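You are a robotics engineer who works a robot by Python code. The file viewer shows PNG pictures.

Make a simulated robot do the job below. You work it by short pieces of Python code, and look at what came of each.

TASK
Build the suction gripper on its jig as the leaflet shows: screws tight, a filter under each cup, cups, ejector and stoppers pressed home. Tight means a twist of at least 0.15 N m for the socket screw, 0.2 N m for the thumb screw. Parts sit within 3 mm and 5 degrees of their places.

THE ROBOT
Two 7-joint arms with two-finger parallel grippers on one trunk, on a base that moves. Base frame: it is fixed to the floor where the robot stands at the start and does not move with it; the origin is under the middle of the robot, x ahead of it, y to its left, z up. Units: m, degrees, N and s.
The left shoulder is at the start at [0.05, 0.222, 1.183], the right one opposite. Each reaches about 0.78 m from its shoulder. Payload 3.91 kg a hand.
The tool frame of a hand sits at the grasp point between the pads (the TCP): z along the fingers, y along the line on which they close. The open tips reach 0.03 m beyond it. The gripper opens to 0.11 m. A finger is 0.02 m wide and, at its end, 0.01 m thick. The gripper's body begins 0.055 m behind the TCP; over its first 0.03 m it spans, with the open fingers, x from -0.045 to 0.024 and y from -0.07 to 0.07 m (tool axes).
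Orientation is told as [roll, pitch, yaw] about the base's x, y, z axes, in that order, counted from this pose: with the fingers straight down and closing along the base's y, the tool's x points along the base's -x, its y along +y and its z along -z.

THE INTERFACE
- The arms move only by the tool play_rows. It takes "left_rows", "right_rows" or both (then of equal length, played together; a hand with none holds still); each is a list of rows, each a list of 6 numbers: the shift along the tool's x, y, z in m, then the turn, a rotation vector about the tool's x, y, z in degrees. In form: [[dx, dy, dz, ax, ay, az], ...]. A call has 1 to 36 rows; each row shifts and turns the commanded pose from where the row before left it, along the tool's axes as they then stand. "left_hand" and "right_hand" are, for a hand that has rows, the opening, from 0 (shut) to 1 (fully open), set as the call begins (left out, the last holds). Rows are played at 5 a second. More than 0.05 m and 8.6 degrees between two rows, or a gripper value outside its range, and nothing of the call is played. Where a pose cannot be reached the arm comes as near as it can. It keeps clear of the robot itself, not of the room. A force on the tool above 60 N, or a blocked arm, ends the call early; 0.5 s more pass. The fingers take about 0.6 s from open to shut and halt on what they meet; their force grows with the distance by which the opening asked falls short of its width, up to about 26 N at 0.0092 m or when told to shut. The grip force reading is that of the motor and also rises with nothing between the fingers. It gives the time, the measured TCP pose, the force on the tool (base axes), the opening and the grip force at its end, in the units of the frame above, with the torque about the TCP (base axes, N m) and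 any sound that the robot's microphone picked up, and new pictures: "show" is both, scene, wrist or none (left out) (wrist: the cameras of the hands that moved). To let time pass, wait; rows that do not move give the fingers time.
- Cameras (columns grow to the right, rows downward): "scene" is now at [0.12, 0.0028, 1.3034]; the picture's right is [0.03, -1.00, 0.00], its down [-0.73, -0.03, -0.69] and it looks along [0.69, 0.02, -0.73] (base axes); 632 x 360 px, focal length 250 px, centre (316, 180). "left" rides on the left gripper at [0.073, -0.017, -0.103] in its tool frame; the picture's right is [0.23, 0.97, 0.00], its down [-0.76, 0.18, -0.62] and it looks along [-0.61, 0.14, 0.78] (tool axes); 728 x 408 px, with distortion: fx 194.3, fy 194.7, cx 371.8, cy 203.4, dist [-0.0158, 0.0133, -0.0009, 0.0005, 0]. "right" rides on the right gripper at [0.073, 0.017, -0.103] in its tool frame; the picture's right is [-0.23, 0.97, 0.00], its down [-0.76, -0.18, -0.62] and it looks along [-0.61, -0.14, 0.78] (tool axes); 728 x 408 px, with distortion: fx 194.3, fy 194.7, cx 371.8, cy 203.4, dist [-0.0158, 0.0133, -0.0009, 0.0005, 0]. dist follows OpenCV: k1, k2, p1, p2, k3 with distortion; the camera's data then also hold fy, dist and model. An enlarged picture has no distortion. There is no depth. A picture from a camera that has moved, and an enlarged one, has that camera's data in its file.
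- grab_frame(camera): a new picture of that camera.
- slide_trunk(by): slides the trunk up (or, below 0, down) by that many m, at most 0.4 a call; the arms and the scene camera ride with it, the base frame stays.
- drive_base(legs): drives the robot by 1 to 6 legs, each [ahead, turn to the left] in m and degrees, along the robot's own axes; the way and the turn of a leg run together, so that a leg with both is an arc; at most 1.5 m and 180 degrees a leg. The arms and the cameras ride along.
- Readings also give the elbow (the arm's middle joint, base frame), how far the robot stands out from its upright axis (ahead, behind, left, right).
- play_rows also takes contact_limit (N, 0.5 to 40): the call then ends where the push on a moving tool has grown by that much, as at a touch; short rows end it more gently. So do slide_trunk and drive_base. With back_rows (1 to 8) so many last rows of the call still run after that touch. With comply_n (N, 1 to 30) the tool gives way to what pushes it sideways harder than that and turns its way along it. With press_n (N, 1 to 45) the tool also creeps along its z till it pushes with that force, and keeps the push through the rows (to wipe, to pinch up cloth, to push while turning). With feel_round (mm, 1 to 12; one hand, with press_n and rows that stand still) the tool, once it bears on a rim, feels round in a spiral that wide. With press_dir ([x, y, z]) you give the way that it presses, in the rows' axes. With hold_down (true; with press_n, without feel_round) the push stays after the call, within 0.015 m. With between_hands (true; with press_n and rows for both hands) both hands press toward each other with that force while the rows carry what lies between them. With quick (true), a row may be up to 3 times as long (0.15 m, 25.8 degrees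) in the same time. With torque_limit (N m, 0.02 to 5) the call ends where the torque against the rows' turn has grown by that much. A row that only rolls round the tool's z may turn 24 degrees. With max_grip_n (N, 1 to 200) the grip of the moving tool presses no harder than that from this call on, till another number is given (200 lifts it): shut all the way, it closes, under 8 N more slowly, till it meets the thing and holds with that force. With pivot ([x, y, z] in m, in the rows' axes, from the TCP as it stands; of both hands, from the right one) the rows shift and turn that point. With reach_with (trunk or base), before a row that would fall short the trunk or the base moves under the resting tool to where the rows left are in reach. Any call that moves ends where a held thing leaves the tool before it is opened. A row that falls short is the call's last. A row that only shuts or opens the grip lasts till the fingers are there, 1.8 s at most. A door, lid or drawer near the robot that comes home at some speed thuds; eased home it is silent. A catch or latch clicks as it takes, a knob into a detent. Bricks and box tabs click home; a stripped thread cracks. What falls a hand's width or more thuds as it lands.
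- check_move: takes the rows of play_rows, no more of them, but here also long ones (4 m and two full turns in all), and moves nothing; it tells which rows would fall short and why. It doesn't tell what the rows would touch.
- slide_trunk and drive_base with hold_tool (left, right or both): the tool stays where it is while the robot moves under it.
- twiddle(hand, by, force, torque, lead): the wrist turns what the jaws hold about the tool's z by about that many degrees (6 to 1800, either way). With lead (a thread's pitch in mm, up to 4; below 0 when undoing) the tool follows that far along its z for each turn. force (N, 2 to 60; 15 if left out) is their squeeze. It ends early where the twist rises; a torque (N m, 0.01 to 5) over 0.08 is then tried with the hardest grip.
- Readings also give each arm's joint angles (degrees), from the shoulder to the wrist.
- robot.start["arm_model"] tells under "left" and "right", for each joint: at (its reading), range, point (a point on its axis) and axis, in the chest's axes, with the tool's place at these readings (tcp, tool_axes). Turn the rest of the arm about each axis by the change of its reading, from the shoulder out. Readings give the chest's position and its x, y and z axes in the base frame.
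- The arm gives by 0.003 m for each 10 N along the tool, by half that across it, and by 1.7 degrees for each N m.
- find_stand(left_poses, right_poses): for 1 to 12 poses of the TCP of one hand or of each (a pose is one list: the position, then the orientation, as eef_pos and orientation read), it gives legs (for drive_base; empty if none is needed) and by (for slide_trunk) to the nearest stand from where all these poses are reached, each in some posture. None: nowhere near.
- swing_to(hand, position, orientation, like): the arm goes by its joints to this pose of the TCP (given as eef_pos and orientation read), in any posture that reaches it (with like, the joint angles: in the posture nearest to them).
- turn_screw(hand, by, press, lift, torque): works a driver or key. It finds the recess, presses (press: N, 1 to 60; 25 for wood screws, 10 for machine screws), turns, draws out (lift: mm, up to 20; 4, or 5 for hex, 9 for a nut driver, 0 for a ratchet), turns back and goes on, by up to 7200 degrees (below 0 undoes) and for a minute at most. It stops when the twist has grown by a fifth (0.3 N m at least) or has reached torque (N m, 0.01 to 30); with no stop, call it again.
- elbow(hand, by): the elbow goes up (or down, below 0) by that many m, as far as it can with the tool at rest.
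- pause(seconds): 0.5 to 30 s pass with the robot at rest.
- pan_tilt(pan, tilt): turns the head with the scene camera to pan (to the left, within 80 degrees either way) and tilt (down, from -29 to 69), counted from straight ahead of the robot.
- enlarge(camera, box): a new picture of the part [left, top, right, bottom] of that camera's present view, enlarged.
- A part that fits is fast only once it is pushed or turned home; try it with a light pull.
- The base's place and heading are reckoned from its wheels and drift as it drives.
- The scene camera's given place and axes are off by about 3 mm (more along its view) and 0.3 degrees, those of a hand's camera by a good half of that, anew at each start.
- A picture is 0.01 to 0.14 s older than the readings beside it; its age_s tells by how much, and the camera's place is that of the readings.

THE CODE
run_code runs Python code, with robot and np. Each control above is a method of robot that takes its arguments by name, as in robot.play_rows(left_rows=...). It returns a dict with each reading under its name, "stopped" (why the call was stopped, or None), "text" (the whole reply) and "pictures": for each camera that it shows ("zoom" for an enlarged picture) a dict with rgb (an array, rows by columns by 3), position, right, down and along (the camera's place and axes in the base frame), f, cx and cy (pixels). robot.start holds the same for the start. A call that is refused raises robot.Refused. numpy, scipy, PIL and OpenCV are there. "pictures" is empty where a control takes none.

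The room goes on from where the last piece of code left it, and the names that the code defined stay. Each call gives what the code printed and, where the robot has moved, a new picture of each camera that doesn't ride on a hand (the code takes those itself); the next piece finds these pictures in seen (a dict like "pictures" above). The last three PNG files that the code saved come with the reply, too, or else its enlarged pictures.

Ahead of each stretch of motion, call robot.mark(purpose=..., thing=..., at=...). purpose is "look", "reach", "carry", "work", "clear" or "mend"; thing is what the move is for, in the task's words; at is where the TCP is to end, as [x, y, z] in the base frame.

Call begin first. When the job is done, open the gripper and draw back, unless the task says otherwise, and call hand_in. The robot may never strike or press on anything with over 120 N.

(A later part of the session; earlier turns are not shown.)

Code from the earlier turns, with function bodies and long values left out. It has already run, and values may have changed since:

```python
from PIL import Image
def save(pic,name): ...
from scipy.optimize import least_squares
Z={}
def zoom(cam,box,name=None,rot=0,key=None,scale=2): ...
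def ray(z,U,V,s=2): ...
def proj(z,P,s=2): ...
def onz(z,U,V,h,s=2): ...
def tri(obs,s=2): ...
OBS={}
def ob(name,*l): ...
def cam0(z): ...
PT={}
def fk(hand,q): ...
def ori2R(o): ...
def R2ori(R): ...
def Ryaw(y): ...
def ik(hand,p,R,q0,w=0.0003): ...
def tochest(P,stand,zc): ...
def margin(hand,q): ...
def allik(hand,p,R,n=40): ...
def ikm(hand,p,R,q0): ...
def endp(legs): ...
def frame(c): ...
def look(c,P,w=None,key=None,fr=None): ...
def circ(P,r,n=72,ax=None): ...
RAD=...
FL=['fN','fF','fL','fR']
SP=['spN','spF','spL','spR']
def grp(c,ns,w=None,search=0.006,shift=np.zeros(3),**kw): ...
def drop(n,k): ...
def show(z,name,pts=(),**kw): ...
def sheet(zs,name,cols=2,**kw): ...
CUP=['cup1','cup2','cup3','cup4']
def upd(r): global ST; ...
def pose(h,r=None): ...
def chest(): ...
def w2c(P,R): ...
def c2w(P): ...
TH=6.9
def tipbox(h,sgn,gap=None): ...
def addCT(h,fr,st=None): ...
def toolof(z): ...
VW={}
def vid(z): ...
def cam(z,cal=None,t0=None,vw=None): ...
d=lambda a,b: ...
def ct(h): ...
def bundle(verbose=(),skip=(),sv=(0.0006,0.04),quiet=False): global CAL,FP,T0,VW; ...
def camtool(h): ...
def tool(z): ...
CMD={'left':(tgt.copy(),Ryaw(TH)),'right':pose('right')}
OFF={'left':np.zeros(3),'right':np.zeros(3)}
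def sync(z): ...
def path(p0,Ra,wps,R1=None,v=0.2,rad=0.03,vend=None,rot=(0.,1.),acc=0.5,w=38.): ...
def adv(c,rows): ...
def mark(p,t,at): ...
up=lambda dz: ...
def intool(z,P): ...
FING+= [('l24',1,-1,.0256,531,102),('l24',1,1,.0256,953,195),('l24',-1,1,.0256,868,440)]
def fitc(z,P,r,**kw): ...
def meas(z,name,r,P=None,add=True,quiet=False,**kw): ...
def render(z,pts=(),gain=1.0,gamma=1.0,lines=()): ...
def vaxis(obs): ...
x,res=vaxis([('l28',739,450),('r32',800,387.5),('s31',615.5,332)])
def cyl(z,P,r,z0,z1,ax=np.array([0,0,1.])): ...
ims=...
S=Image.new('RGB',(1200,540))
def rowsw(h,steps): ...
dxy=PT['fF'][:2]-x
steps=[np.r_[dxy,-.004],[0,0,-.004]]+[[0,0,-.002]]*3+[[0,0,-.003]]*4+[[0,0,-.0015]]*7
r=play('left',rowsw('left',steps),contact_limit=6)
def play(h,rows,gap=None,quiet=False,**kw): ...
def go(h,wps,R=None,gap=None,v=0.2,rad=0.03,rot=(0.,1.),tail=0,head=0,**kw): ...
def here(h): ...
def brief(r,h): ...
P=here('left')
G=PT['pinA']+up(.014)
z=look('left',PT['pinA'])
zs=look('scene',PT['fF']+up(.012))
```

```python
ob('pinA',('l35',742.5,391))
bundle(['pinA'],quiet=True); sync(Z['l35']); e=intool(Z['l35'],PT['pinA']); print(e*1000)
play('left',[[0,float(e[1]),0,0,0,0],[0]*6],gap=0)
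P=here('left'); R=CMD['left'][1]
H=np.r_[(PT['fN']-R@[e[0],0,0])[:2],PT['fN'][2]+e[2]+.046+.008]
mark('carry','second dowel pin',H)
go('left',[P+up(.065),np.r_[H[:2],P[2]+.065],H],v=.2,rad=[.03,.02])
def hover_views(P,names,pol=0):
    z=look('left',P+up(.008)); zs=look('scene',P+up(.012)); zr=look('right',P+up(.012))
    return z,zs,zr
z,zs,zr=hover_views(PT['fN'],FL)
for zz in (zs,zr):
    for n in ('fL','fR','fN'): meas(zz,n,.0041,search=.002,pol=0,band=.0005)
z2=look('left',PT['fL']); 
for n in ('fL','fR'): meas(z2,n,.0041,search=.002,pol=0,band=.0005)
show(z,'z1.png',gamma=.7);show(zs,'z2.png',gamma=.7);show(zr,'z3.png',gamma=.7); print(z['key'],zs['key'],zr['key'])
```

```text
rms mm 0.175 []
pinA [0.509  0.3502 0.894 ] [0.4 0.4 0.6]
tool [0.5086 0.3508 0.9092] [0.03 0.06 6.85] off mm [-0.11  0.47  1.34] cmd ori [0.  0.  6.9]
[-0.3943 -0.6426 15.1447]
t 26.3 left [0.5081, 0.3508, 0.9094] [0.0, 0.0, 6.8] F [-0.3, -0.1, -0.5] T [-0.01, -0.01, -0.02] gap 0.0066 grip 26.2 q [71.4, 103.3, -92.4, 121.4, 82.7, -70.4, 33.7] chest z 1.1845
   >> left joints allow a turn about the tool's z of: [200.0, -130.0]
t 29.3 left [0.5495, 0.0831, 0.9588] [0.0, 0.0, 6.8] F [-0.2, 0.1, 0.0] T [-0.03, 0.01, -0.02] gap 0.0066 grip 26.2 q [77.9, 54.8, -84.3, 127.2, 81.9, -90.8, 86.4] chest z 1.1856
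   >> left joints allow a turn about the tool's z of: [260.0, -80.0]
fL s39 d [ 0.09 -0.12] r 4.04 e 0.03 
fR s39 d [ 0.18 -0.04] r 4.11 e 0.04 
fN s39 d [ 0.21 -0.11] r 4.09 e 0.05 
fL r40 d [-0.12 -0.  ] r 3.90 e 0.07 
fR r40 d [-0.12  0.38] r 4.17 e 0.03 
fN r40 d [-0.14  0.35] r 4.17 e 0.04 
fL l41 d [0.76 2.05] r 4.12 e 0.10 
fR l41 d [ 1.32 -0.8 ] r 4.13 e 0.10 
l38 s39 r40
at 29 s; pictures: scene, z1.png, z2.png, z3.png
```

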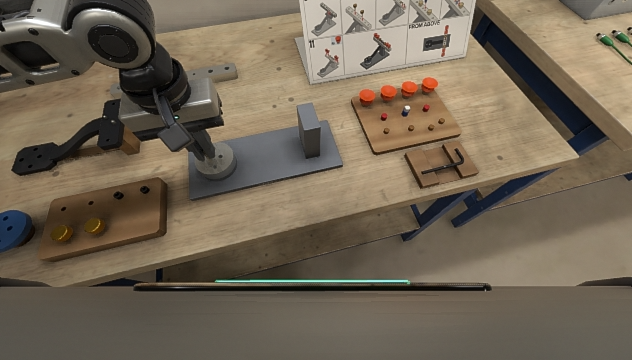

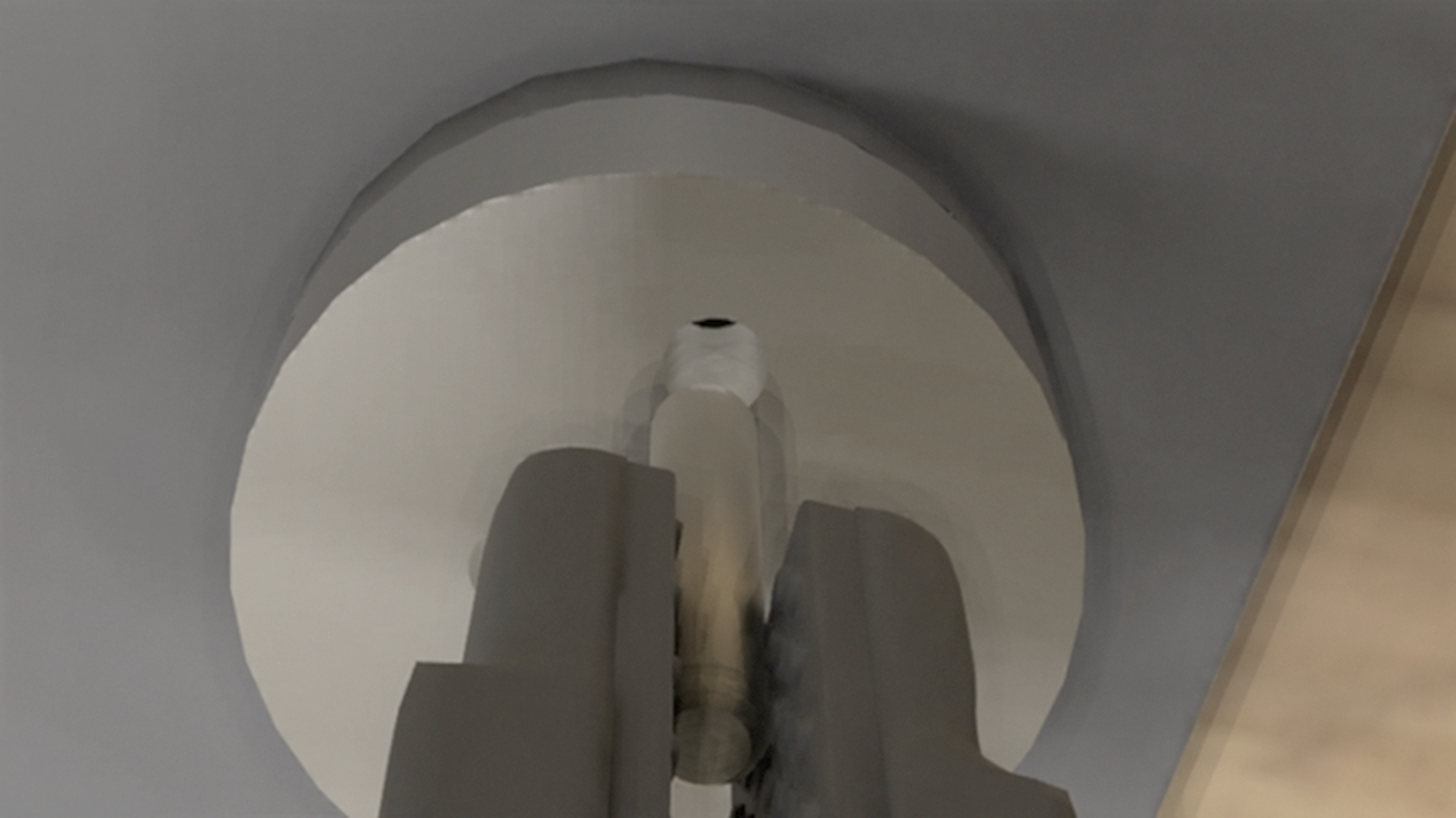

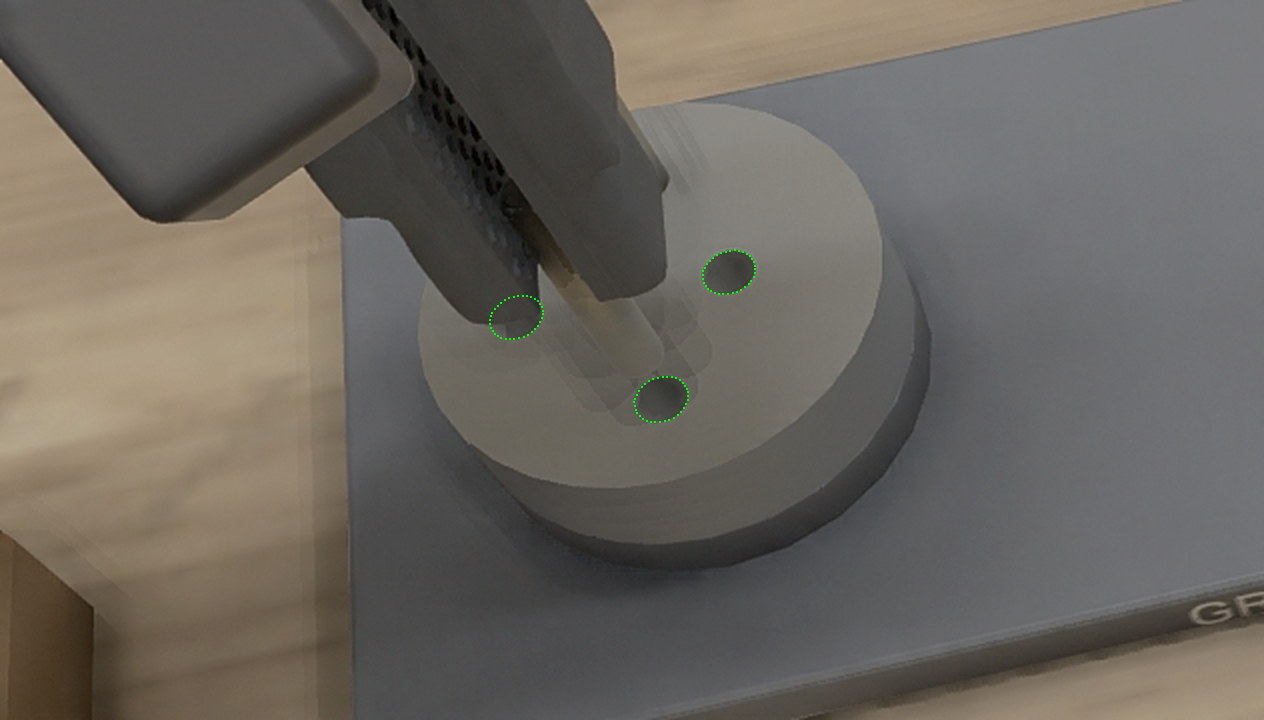

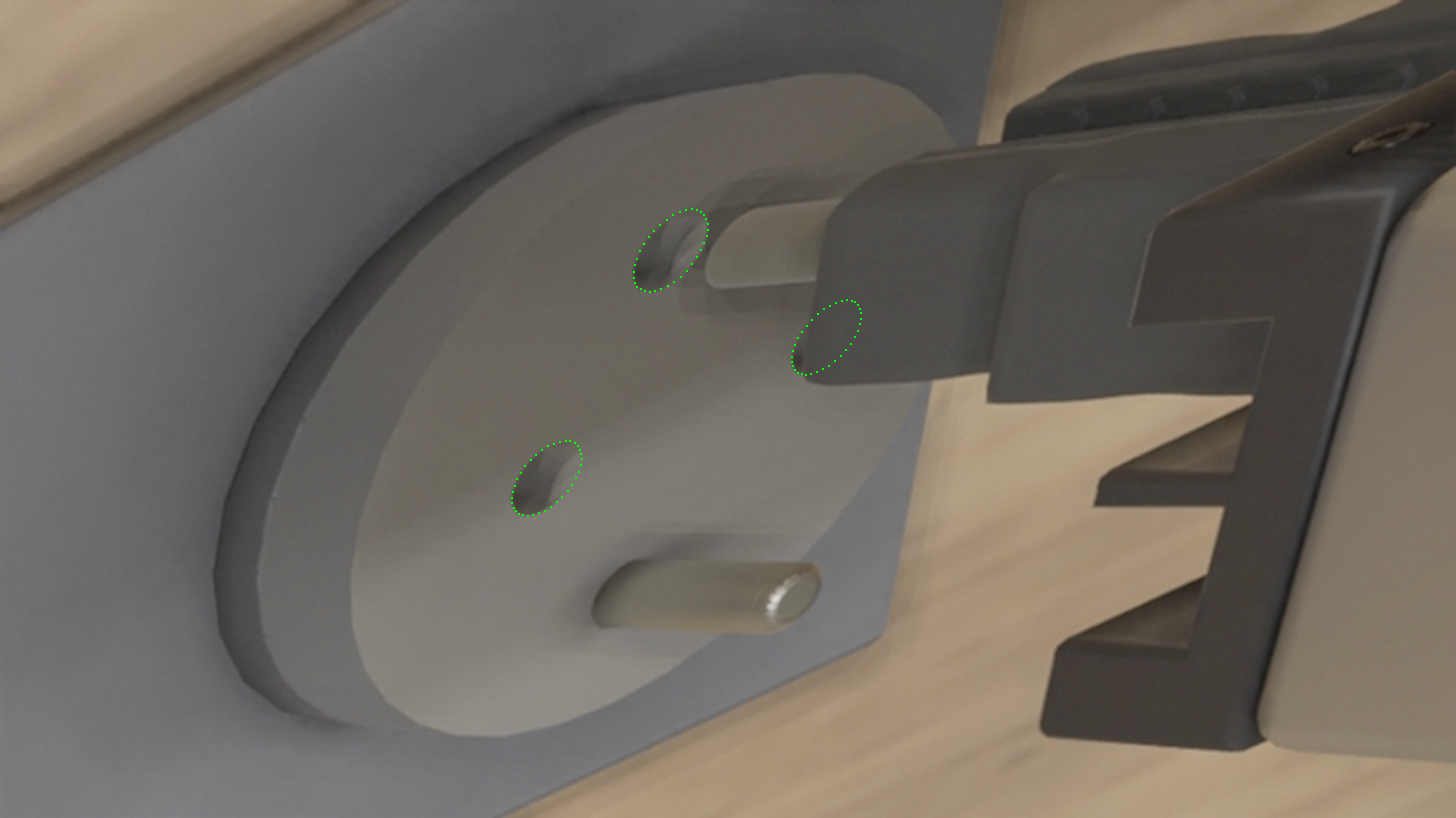

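```python
for n,k in (('fL','s39'),('fL','r40'),('fL','l41'),('fR','l41')): drop(n,k)
def resect(z,sv=(0.0006,0.04)):
    cam(z); v=z['_v']; O=[(n,k,U,V) for n in OBS if n in PT for k,U,V in OBS[n] if (cam(Z[k]) and Z[k]['_v']==v)]
    def f(x):
        r=[x/np.r_[[sv[0]]*3,np.radians([sv[1]]*3)]]
        p,R=cam(z,vw={v:x})
        for n,k,U,V in O:
            zz=Z[k]; q=(PT[n]-p)@R; r.append((q[:2]-np.array([U/2-zz['cx'],V/2-zz['cy']])/zz['f']*q[2])/np.hypot(0.0001,q[2]*.4/zz['f']))
        return np.concatenate(r)
    s=least_squares(f,np.zeros(6),x_scale=1e-3,loss='soft_l1',f_scale=2.5); VW[v]=s.x
    print('resect',z['key'],len(O),'pts, max res',np.abs(s.fun[6:]).max().round(1),(s.x[:3]*1000).round(2))
z=Z['l38']; PT['fC']=(PT['fN']+PT['fF'])/2
meas(z,'fC',.035,pol=0,search=.002,band=.0008,arc=(60,300),add=False); ob('fN',('l38',715,366))
ob('fC',('l38',*proj(z,fitc(z,PT['fC'],.035,pol=0,search=.002,band=.0008,arc=(60,300))[0])))
for k in ('l38','s39','r40'): resect(Z[k])
sync(z)
x,res=vaxis([('l38',705,450),('r40',790,243),('s39',614,326)]); dxy=PT['fN'][:2]-x; print(x,res,'to hole',dxy*1000,intool(z,np.r_[x,.9])*1000)
ims=[render(Z[k],lines=cyl(Z[k],x,.004,.901,.94),gamma=.7).crop(b) for k,b in (('l38',(500,100,900,640)),('s39',(430,120,830,520)),('r40',(600,100,1000,500)))]
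S=Image.new('RGB',(1200,540)); [S.paste(im,(400*i,0)) for i,im in enumerate(ims)]; S.save('z1.png')
assert np.linalg.norm(dxy)<0.0015
P=here('left'); mark('carry','second dowel pin',P+np.r_[dxy,-.029])
steps=[np.r_[dxy,-.004],[0,0,-.003]]+[[0,0,-.002]]*2+[[0,0,-.003]]*4+[[0,0,-.0015]]*7
r=play('left',rowsw('left',steps),contact_limit=6)
print('went down',(P[2]-r['left_eef_pos'][2])*1000, r['left_eef_pos'][2]-e[2])
```

```text
fC l38 d [ 0.66 -0.83] r 36.05 e 0.03 REJECTED
resect l38 2 pts, max res 1.1 [ 0.94 -0.2   0.24]
resect s39 2 pts, max res 0.2 [-0.05  0.13 -0.04]
resect r40 2 pts, max res 0.1 [-0.12  0.07  0.19]
tool [0.5507 0.0824 0.96  ] [-0.02  0.12  6.86] off mm [ 0.63 -0.31  2.68] cmd ori [0.  0.  6.9]
[0.5506 0.0826] [ 0.12  0.03 -0.14] to hole [-0.2721  0.6636] [-0.0628  0.1943 60.0267]
t 32.7 left [0.549, 0.0829, 0.9316] [0.0, 0.0, 6.8] F [-0.4, -0.2, -0.3] T [0.02, 0.03, -0.01] gap 0.0066 grip 26.2 q [75.5, 54.7, -87.8, 126.2, 77.6, -87.2, 86.1] chest z 1.1857
   >> left joints allow a turn about the tool's z of: [260.0, -90.0] | stopped in row 15 (left hand): the force on the tool changed by as much as was asked; the commanded pose now lies on the row's line, as far along as the tool got
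went down 28.42675203477507 0.9164553363513265
at 33 s; pictures: scene, z1.png
```

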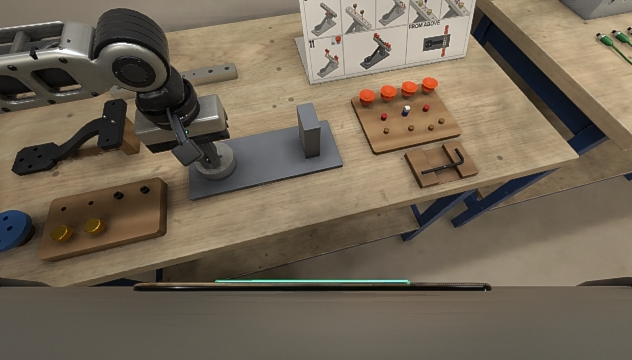

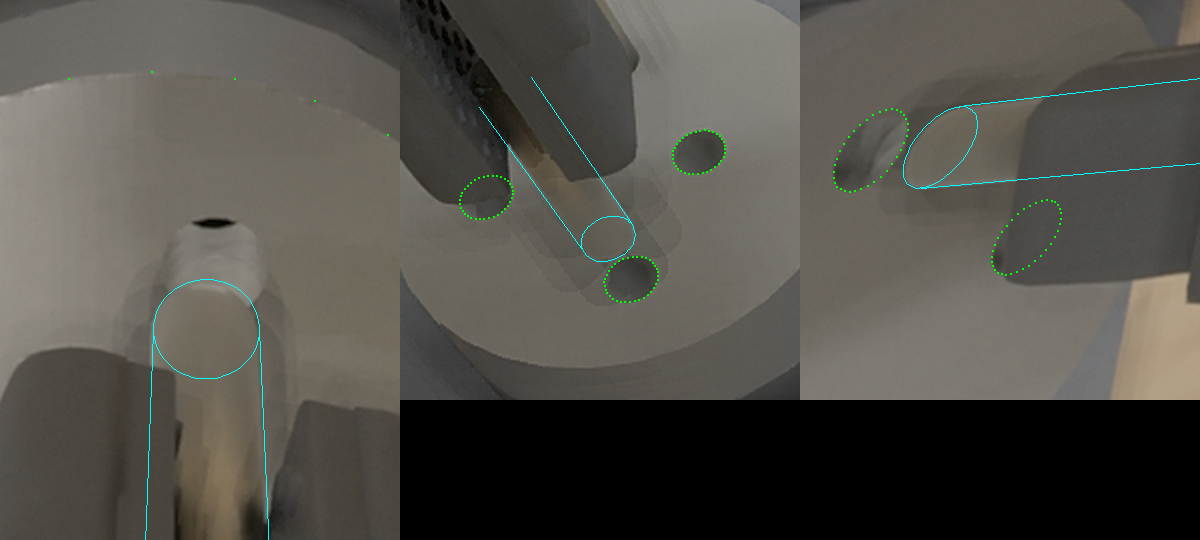

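```python
OFF['left']=np.array([0.0002,0.0,0.002])
spC=(PT['spN']+PT['spF'])/2; ysp=np.degrees(np.arctan2(*(PT['spF']-PT['spN'])[[1,0]])); yj=np.degrees(np.arctan2(*(PT['fF']-PT['fN'])[[1,0]])); print(spC,ysp,yj)
P=here('left'); G=spC+up(.030-.0075)
mark('clear','second dowel pin',P+up(.03)); play('left',[[0]*6],gap=.026,quiet=True)
mark('reach','blue spacer',G)
go('left',[P+up(.045),np.r_[G[:2],P[2]+.035],G],rad=[.025,.035],gap=.087)
z=grp('left',SP,search=.003); resect(z); sync(z); print(intool(z,spC)*1000)
z2=look('left',spC,w=.17); show(z2,'z1.png',gamma=.7)
zs=look('scene',PT['fC']+up(.012)); zr=look('right',PT['fC']+up(.012),w=.2)
for zz in (zs,zr):
    for n in ('fL','fR'): meas(zz,n,.0041,search=.002,pol=0,band=.0005)
    resect(zz)
show(zs,'z2.png',[PT['fF']+up(.026),PT['fN']+up(.026)],gamma=.7); show(zr,'z3.png',[PT['fF']+up(.026),PT['fN']+up(.026)],gamma=.7); print(z['key'],z2['key'],zs['key'],zr['key'])
```

```text
[0.4791 0.4323 0.8814] 6.890089458496582 6.80243696295643
t 36.8 left [0.4786, 0.4329, 0.903] [0.1, 0.0, 6.8] F [-0.6, 0.3, 0.4] T [0.03, 0.01, -0.02] gap 0.087 grip 0.0 q [73.6, 111.8, -97.9, 112.0, 86.9, -66.4, 14.8] chest z 1.1858
   >> left joints allow a turn about the tool's z of: [180.0, -150.0]
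spN l42 d [-1.9   0.21] r 4.20 e 0.01 REJECTED
spF l42 d [-2.09  0.19] r 4.18 e 0.02 
spL l42 d [-2.    0.11] r 4.39 e 0.02 
spR l42 d [-1.97  0.25] r 4.40 e 0.02 
resect l42 3 pts, max res 0.3 [-0.83  1.47  0.3 ]
tool [0.4783 0.4329 0.9029] [0.04 0.19 6.84] off mm [-0.52  0.57  1.1 ] cmd ori [0.  0.  6.9]
[-0.7206 -0.6649 21.5953]
fL s44 d [ 0.12 -0.03] r 4.09 e 0.05 
fR s44 d [ 0.12 -0.04] r 4.10 e 0.04 
resect s44 2 pts, max res 0.0 [-0.03  0.08 -0.01]
fL r45 d [-0.06 -0.09] r 4.13 e 0.04 
fR r45 d [-0.05 -0.02] r 4.11 e 0.04 
resect r45 23 pts, max res 1.7 [ 0.3  -0.22  0.38]
l42 l43 s44 r45
at 37 s; pictures: scene, z1.png, z2.png, z3.png
```

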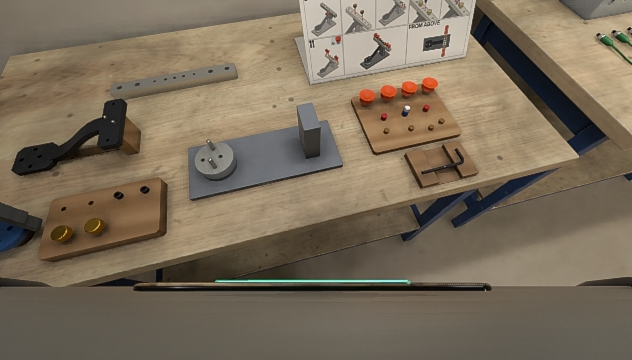

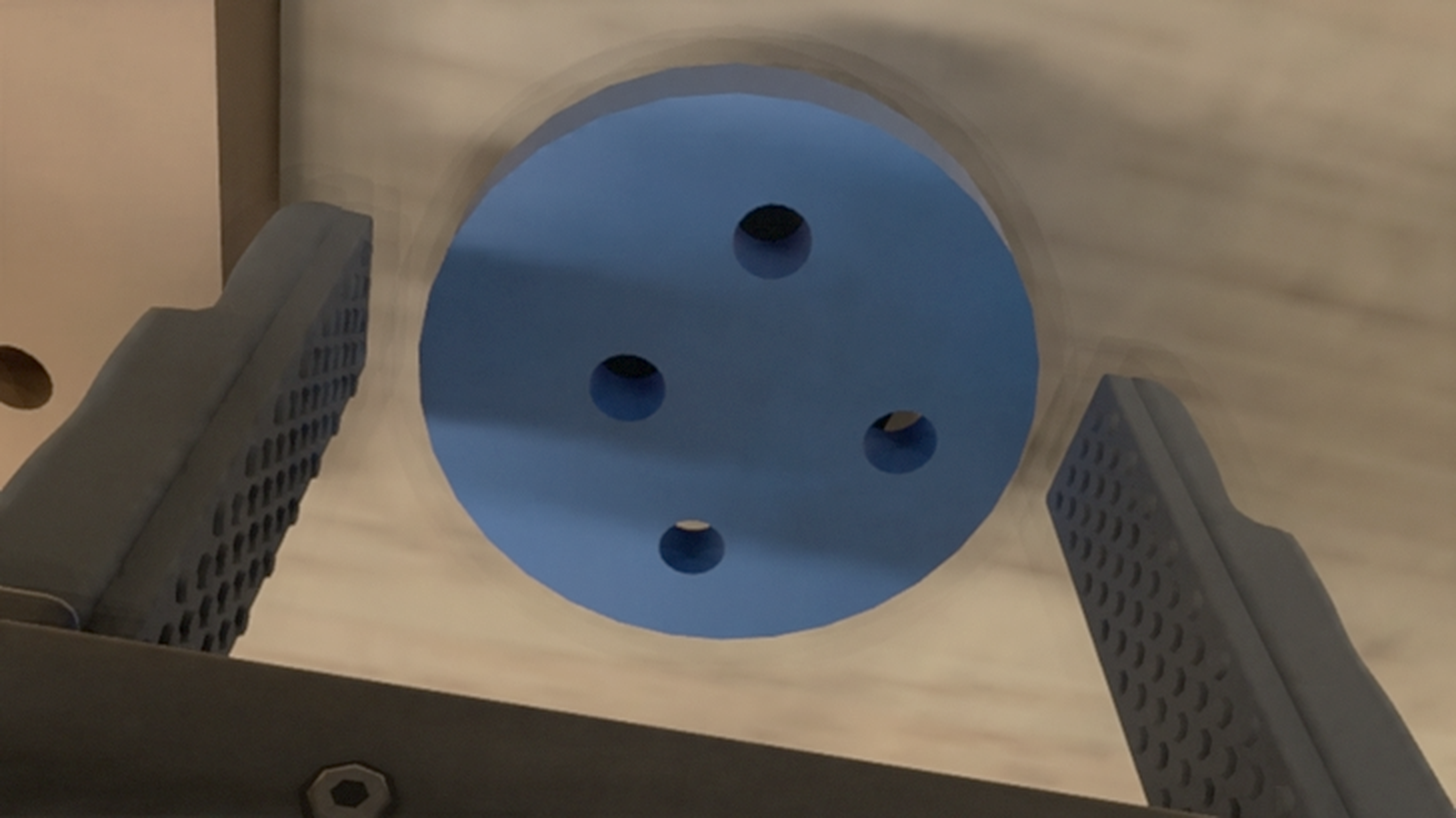

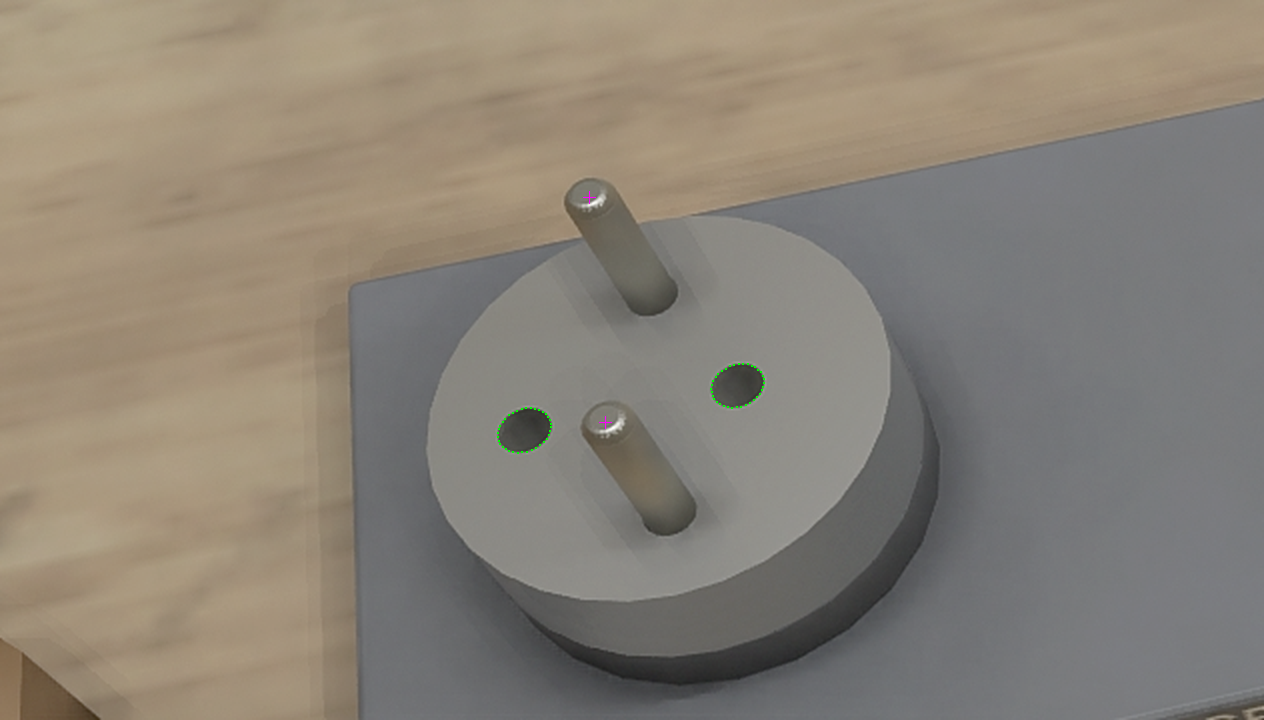

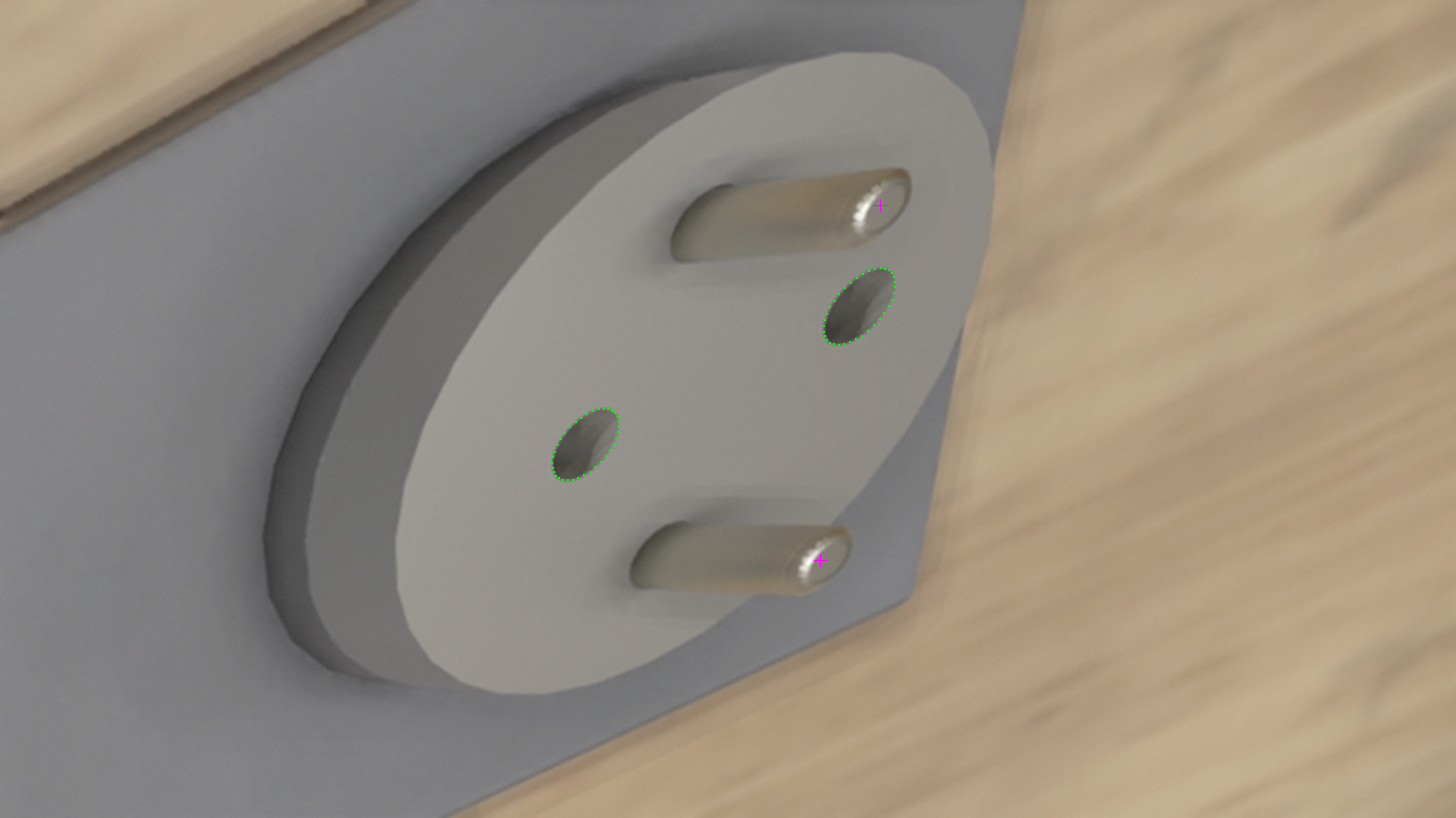

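```python
z=Z['l43']
for n in SP: meas(z,n,RAD[n],search=.001)
FING+= [('l43',1,-1,.087,372.5,217),('l43',1,1,.087,1104,373),('l43',-1,1,.087,1044,501)]
Q,rr,_=fitc(z,spC,.036,pol=0,search=0,band=.0008); print('rim',Q-spC,rr)
for h in (.008,.009,.010,.011,.012):
    c=proj(z,circ(spC-up(h),rr,360)); print(h,c[:,1].min().round(1))
# empty holes in the board as further landmarks
PT['phB']=np.r_[PT['pinB'][:2],PT['scrA'][2]-.008]; PT['phA']=np.r_[PT['pinA'][:2],PT['scrA'][2]-.008]
zs=look('scene',(PT['phA']+PT['scrA'])/2,w=.2)
for n in ('phA','phB'): meas(zs,n,.0043,search=.002,band=.0006)
meas(Z['l35'],'phB',.0043,search=.002,band=.0006)
zl=look('left',PT['phA']); meas(zl,'phA',.0043,search=.002,band=.0006); meas(zl,'phB',.0043,search=.002,band=.0006)
sheet([zs,zl],'z1.png',gamma=.7)
OBS.pop('fC',None); bundle(['phA','phB']+SP); sync(z); spC=(PT['spN']+PT['spF'])/2; e=intool(z,spC); print(e*1000)
```

```text
spN l43 d [ 0. -0.] r 4.17 e 0.02 
spF l43 d [0.05 0.  ] r 4.11 e 0.03 
spL l43 d [0.02 0.  ] r 4.37 e 0.03 
spR l43 d [ 0.06 -0.03] r 4.36 e 0.02 
rim [-0.     -0.0001  0.    ] 0.03593531940184283
0.008 70.5
0.009 67.6
0.01 64.8
0.011 61.9
0.012 59.1
phA s46 d [-0.26 -0.73] r 4.43 e 0.05 
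phB s46 d [-0.33 -0.65] r 4.42 e 0.05 
phB l35 d [-0.38  0.2 ] r 4.47 e 0.02 REJECTED
phA l47 d [-0.54  0.29] r 4.47 e 0.02 
phB l47 d [-0.53  0.58] r 4.39 e 0.01 REJECTED
scene [ 1.83 -1.65 -1.14] [-0.28  -0.187  0.036] sd [0.59 0.67 0.72]
left [-0.2  1.1 -2.1] [-0.138 -0.05  -0.017] sd [0.16 0.27 0.41]
right [ 0.24 -0.32 -1.89] [0.064 0.022 0.026] sd [0.62 0.69 0.77]
FP [ 9.73 30.08  0.77] fing rms 0.10 view rms 0.45 0.025
rms mm 0.169 []
phA [0.5088 0.3502 0.8734] [0.4 0.4 0.6]
Traceback (most recent call last):
  File "code39", line 15, in <module>
    OBS.pop('fC',None); bundle(['phA','phB']+SP); sync(z); spC=(PT['spN']+PT['spF'])/2; e=intool(z,spC); print(e*1000)
                        ~~~~~~^^^^^^^^^^^^^^^^^^
  File "code29", line 43, in bundle
    for n in (names if verbose=='all' else verbose): i=idx[n]; print(n,PT[n],(sd[n0+3*i:n0+3+3*i]*1000).round(1))
                                                       ~~~^^^
KeyError: 'phB'
at 37 s; pictures: z1.png
```

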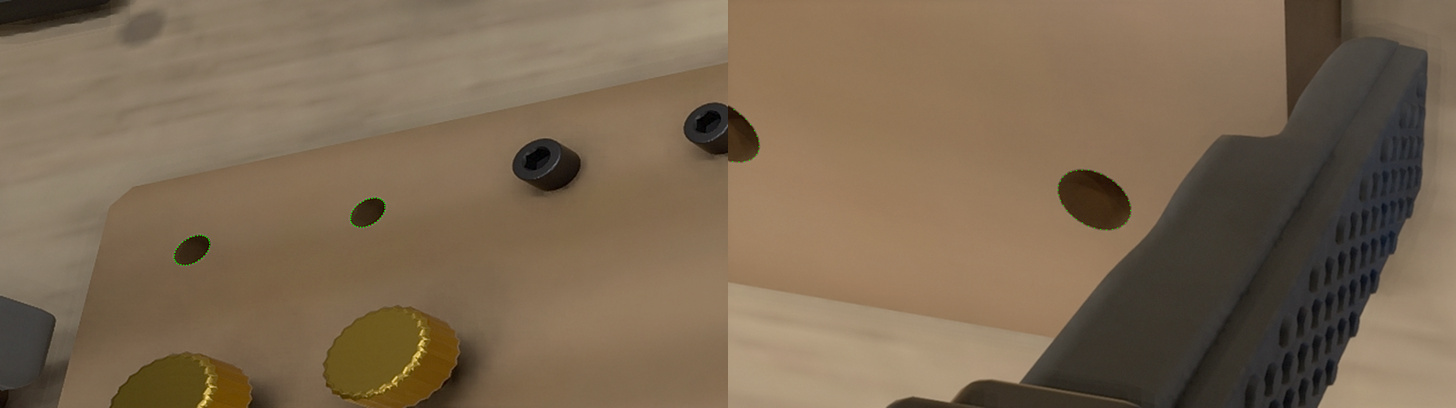

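```python
RAD.update(phA=.0045,phB=.0045)
zl=look('left',PT['phB']); meas(zl,'phB',.0045,search=.002,band=.0006)
bundle(['phB'],quiet=True); z=Z['l43']; sync(z); spC=(PT['spN']+PT['spF'])/2; e=intool(z,spC); print(e*1000)
SPT={n:intool(z,PT[n]) for n in SP}
PT['fC']=(PT['fN']+PT['fF'])/2
mark('reach','blue spacer',here('left'))
play('left',[[float(e[0]),float(e[1]),0,0,0,0],[0]*6,[0]*6],gap=0)
P=here('left'); H=PT['fC']+up(.027+.006+.010+e[2])
mark('carry','blue spacer',H)
go('left',[P+up(.066),np.r_[H[:2],P[2]+.066],H],v=.2,rad=[.035,.02])
z=look('left',PT['fC']+up(.043),w=.16); show(z,'z1.png',gamma=.7)
zs=look('scene',PT['fC']+up(.03),w=.18); zr=look('right',PT['fC']+up(.03),w=.22); show(zs,'z2.png',gamma=.7); show(zr,'z3.png',gamma=.7); print(z['key'],zs['key'],zr['key'])
```

```text
phB l48 d [-0.99  0.63] r 4.47 e 0.02 
rms mm 0.168 []
phB [0.5142 0.3055 0.8734] [0.4 0.4 0.6]
tool [0.478  0.4329 0.9028] [0.04 0.19 6.84] off mm [-0.83  0.6   0.94] cmd ori [0.  0.  6.9]
[-0.6947 -0.6438 21.6114]
t 37.8 left [0.4792, 0.4321, 0.9023] [0.1, 0.0, 6.8] F [0.1, -0.2, -0.2] T [0.0, 0.02, -0.04] gap 0.0708 grip 25.7 q [73.5, 111.5, -97.7, 112.0, 86.9, -66.5, 15.1] chest z 1.1857
   >> left joints allow a turn about the tool's z of: [180.0, -150.0]
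t 41.2 left [0.5704, 0.0842, 0.9545] [0.1, 0.0, 6.8] F [0.3, 0.4, -1.6] T [0.01, -0.05, 0.04] gap 0.0708 grip 26.3 q [78.3, 54.0, -85.1, 122.5, 81.9, -89.9, 82.7] chest z 1.1843
   >> left joints allow a turn about the tool's z of: [250.0, -90.0]
l49 s50 r51
at 41 s; pictures: scene, z1.png, z2.png, z3.png
```

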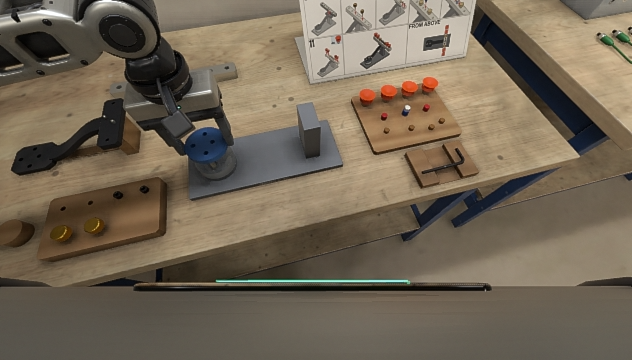

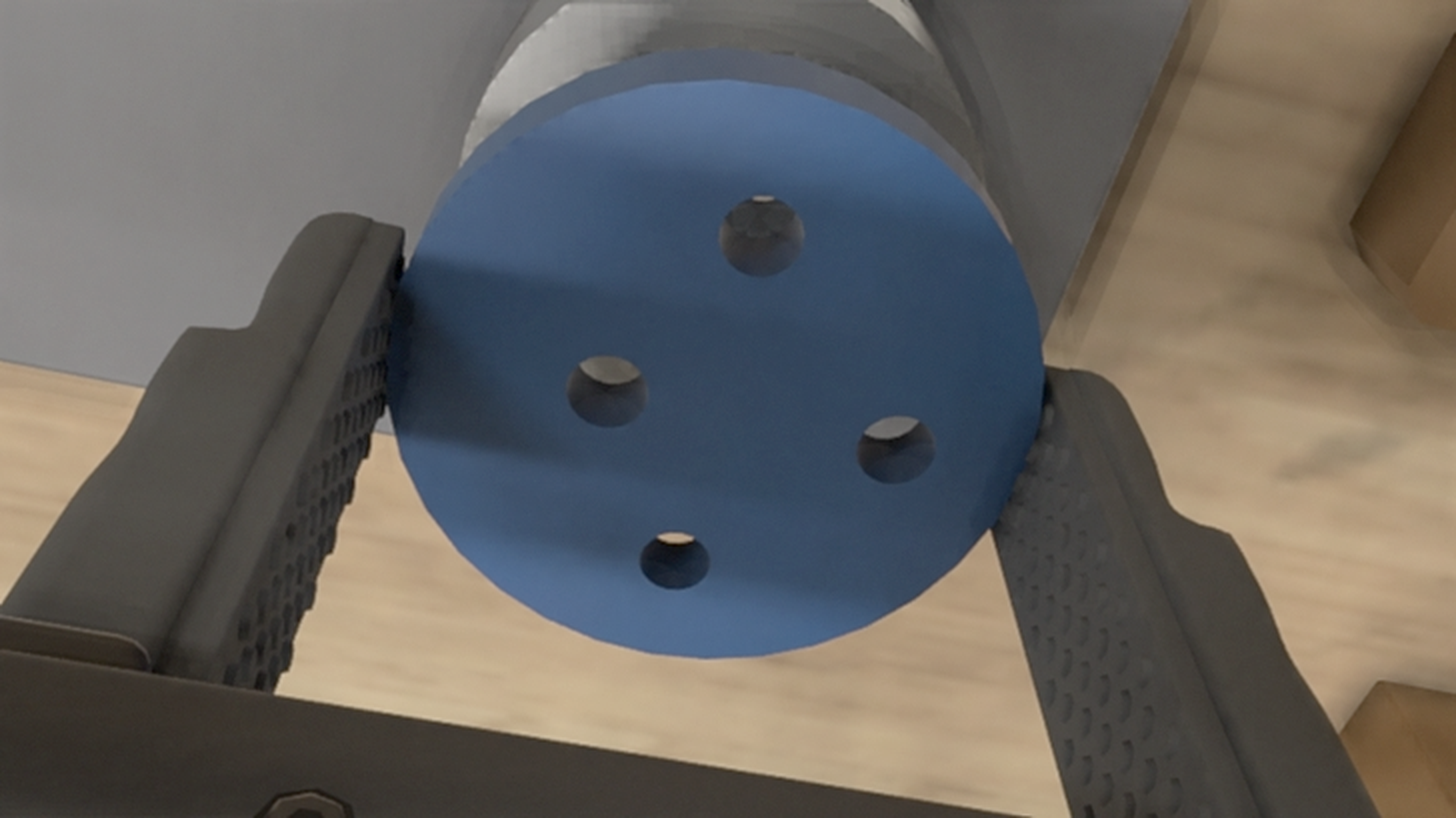

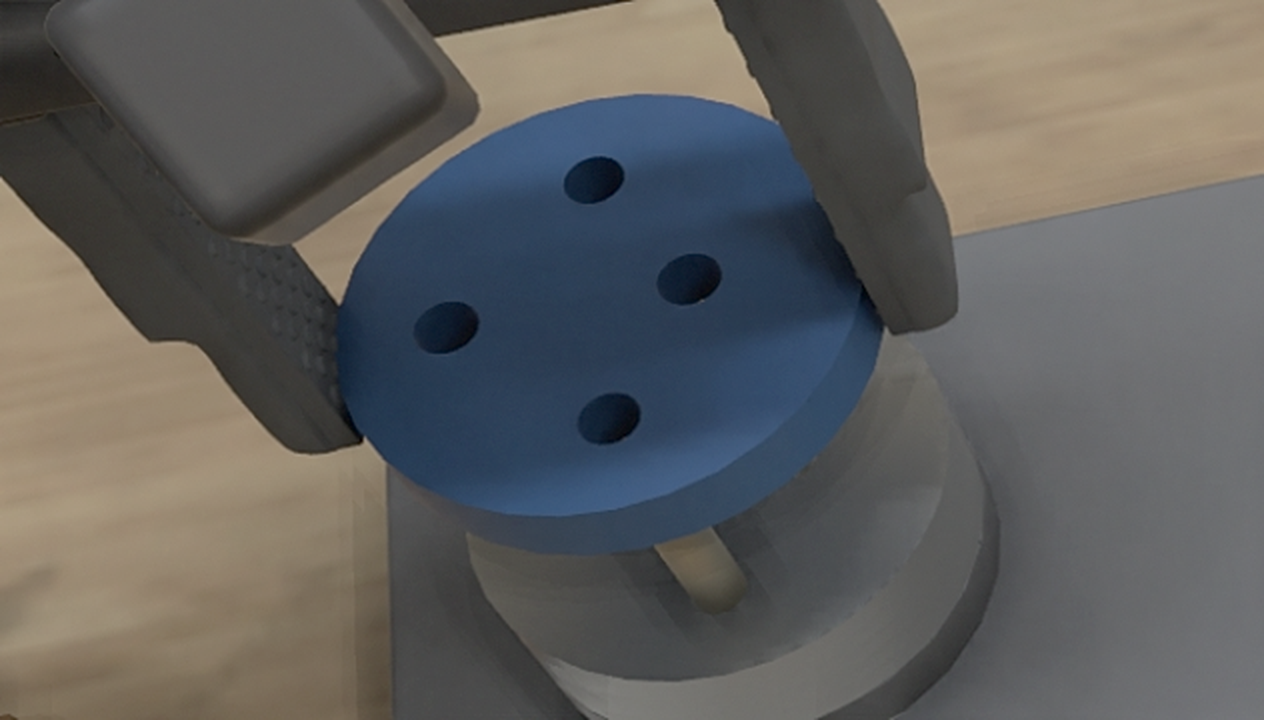

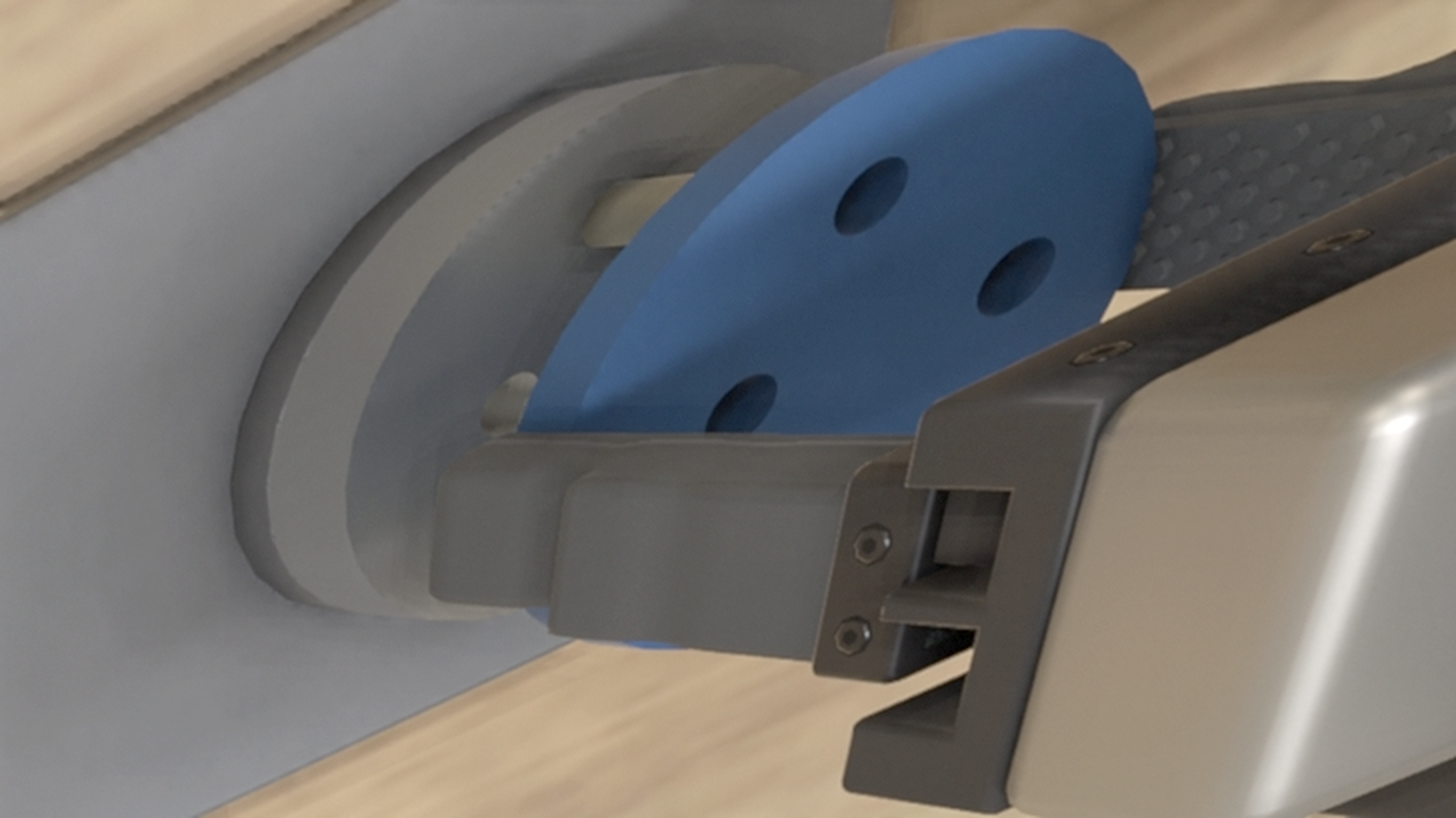

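```python
POL=dict({n:0 for n in CUP+FL}); RAD.update({n:.0175 for n in CUP})
def lm(c,groups,search=.003):
    out=[]; fr=frame(c)
    for ns in groups:
        z=look(c,np.mean([PT[n] for n in ns],0),fr=fr); out.append(z)
        for n in ns: meas(z,n,RAD[n],search=search,band=.0006,pol=POL.get(n,1))
    resect(z); return out
a=lm('left',[['phB','phA'],['cup1'],['aN','aR','aL']]); b=lm('scene',[['phA','phB'],['b6','b7','b8'],['cup1','cup2'],['aN','aF','aL','aR']])
c=lm('right',[['cup1','cup2'],['b6','b7','b8']])
sheet(a+b+c,'z1.png',cols=3,gamma=.7)
sync(Z['l49'])
def held(guess,rad,views,**kw):
    out={}
    for n,P0 in guess.items():
        obs=[]
        for k,ns in views:
            if n in ns:
                Q,rr,e=fitc(Z[k],P0,rad[n],search=.002,band=.0005,**kw); obs.append((k,*proj(Z[k],Q)))
                if abs(rr-rad[n])>.0003 or e>.12: print('poor',n,k,rr,e)
        if len(obs)>1: out[n],res=tri(obs); print(n,out[n],res)
    return out
P,R=tool(Z['l49']); gs={n:P+R@(SPT[n]-[e[0],e[1],0]) for n in SP}
hs=held(gs,RAD,[('l49',SP),('s50',SP),('r51',['spN','spL'])],pol=0)
for n,m in zip(SP,FL): print(n,(PT[m]-hs[n])*1000,(gs[n]-hs[n])*1000)
```

```text
phB l52 d [-0.03 -1.11] r 4.48 e 0.03 
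phA l52 d [-0.03 -1.22] r 4.47 e 0.03 
cup1 l53 d [ 0.48 -1.05] r 17.69 e 0.03 REJECTED
aN l54 d [-0.42 -1.18] r 4.11 e 0.06 
aR l54 d [-0.34 -1.04] r 4.27 e 0.06 
aL l54 d [-0.36 -1.09] r 4.30 e 0.07 
resect l54 5 pts, max res 0.5 [ 0.4  0.4 -0.4]
phA s55 d [0.19 0.03] r 4.48 e 0.04 
phB s55 d [ 0.12 -0.01] r 4.47 e 0.04 
b6 s56 d [-3.41  1.17] r 2.55 e 0.04 REJECTED
b7 s56 d [ 0.  -0.1] r 5.94 e 0.02 
b8 s56 d [-0.08  0.04] r 6.03 e 0.05 
cup1 s57 d [-0.16  0.21] r 17.43 e 0.06 
cup2 s57 d [-0.17  0.23] r 17.40 e 0.05 
aN s58 d [ 0.05 -0.  ] r 4.15 e 0.07 
aF s58 d [ 0.02 -0.01] r 4.18 e 0.07 
aL s58 d [0.06 0.01] r 4.39 e 0.06 
aR s58 d [-0.   -0.03] r 4.38 e 0.06 
resect s58 10 pts, max res 0.6 [ 0.02  0.04 -0.22]
cup1 r59 d [-0.1   0.01] r 17.49 e 0.04 
cup2 r59 d [-0.08 -0.07] r 17.47 e 0.05 
b6 r60 d [-0.02 -0.  ] r 3.13 e 0.10 
b7 r60 d [-0.05  0.04] r 5.98 e 0.08 
b8 r60 d [-0.08 -0.03] r 5.97 e 0.11 
resect r60 5 pts, max res 0.2 [0.06 0.04 0.08]
tool [0.572  0.0846 0.9546] [0.06 0.16 6.84] off mm [ 0.04 -0.39  1.5 ] cmd ori [0.  0.  6.9]
spN [0.5512 0.0822 0.9333] [0.01, 0.14, 0.15]
spF [0.5935 0.0875 0.9323] [0.05, 0.05]
spL [0.5695 0.1055 0.9334] [0.02, 0.15, 0.16]
spR [0.5737 0.0728 0.9328] [0.03, 0.03]
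spN [ -0.946    0.9545 -43.8911] [-0.1417 -0.0461 -0.3702]
spF [ -1.5553   0.6579 -42.9063] [-0.7418 -0.2996  0.6886]
spL [ -0.9119   0.9757 -43.9583] [-0.1062  0.0431 -0.4322]
spR [ -1.1274   0.9131 -43.4215] [-0.3131 -0.1061  0.1478]
at 41 s; pictures: none, as the robot has not moved
```

```python
dxy=np.array([-.00088,.00096]); P=here('left')
mark('carry','blue spacer',P+np.r_[dxy,-.034])
steps=[np.r_[dxy,-.003],[0,0,-.002]]+[[0,0,-.002]]*3+[[0,0,-.004]]*5+[[0,0,-.0015]]*5
r=play('left',rowsw('left',steps),contact_limit=6)
print('went down',(P[2]-r['left_eef_pos'][2])*1000)
z=look('left',PT['fC']+up(.010),w=.16); show(z,'z1.png',gamma=.7)
zs=look('scene',PT['fC']+up(.01),w=.18); show(zs,'z2.png',[PT['fL']+up(.01),PT['fR']+up(.01)],gamma=.7)
```

```text
t 44.7 left [0.5712, 0.0848, 0.9204] [0.0, 0.0, 6.8] F [-0.7, 1.1, 0.1] T [-0.07, 0.0, -0.01] gap 0.0708 grip 25.8 q [74.2, 53.8, -87.2, 121.3, 77.0, -86.4, 82.1] chest z 1.1842
   >> left joints allow a turn about the tool's z of: [250.0, -90.0] | stopped in row 15 (left hand): the force on the tool changed by as much as was asked; the commanded pose now lies on the row's line, as far along as the tool got
went down 34.168139839435455
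at 45 s; pictures: scene, z1.png, z2.png
```

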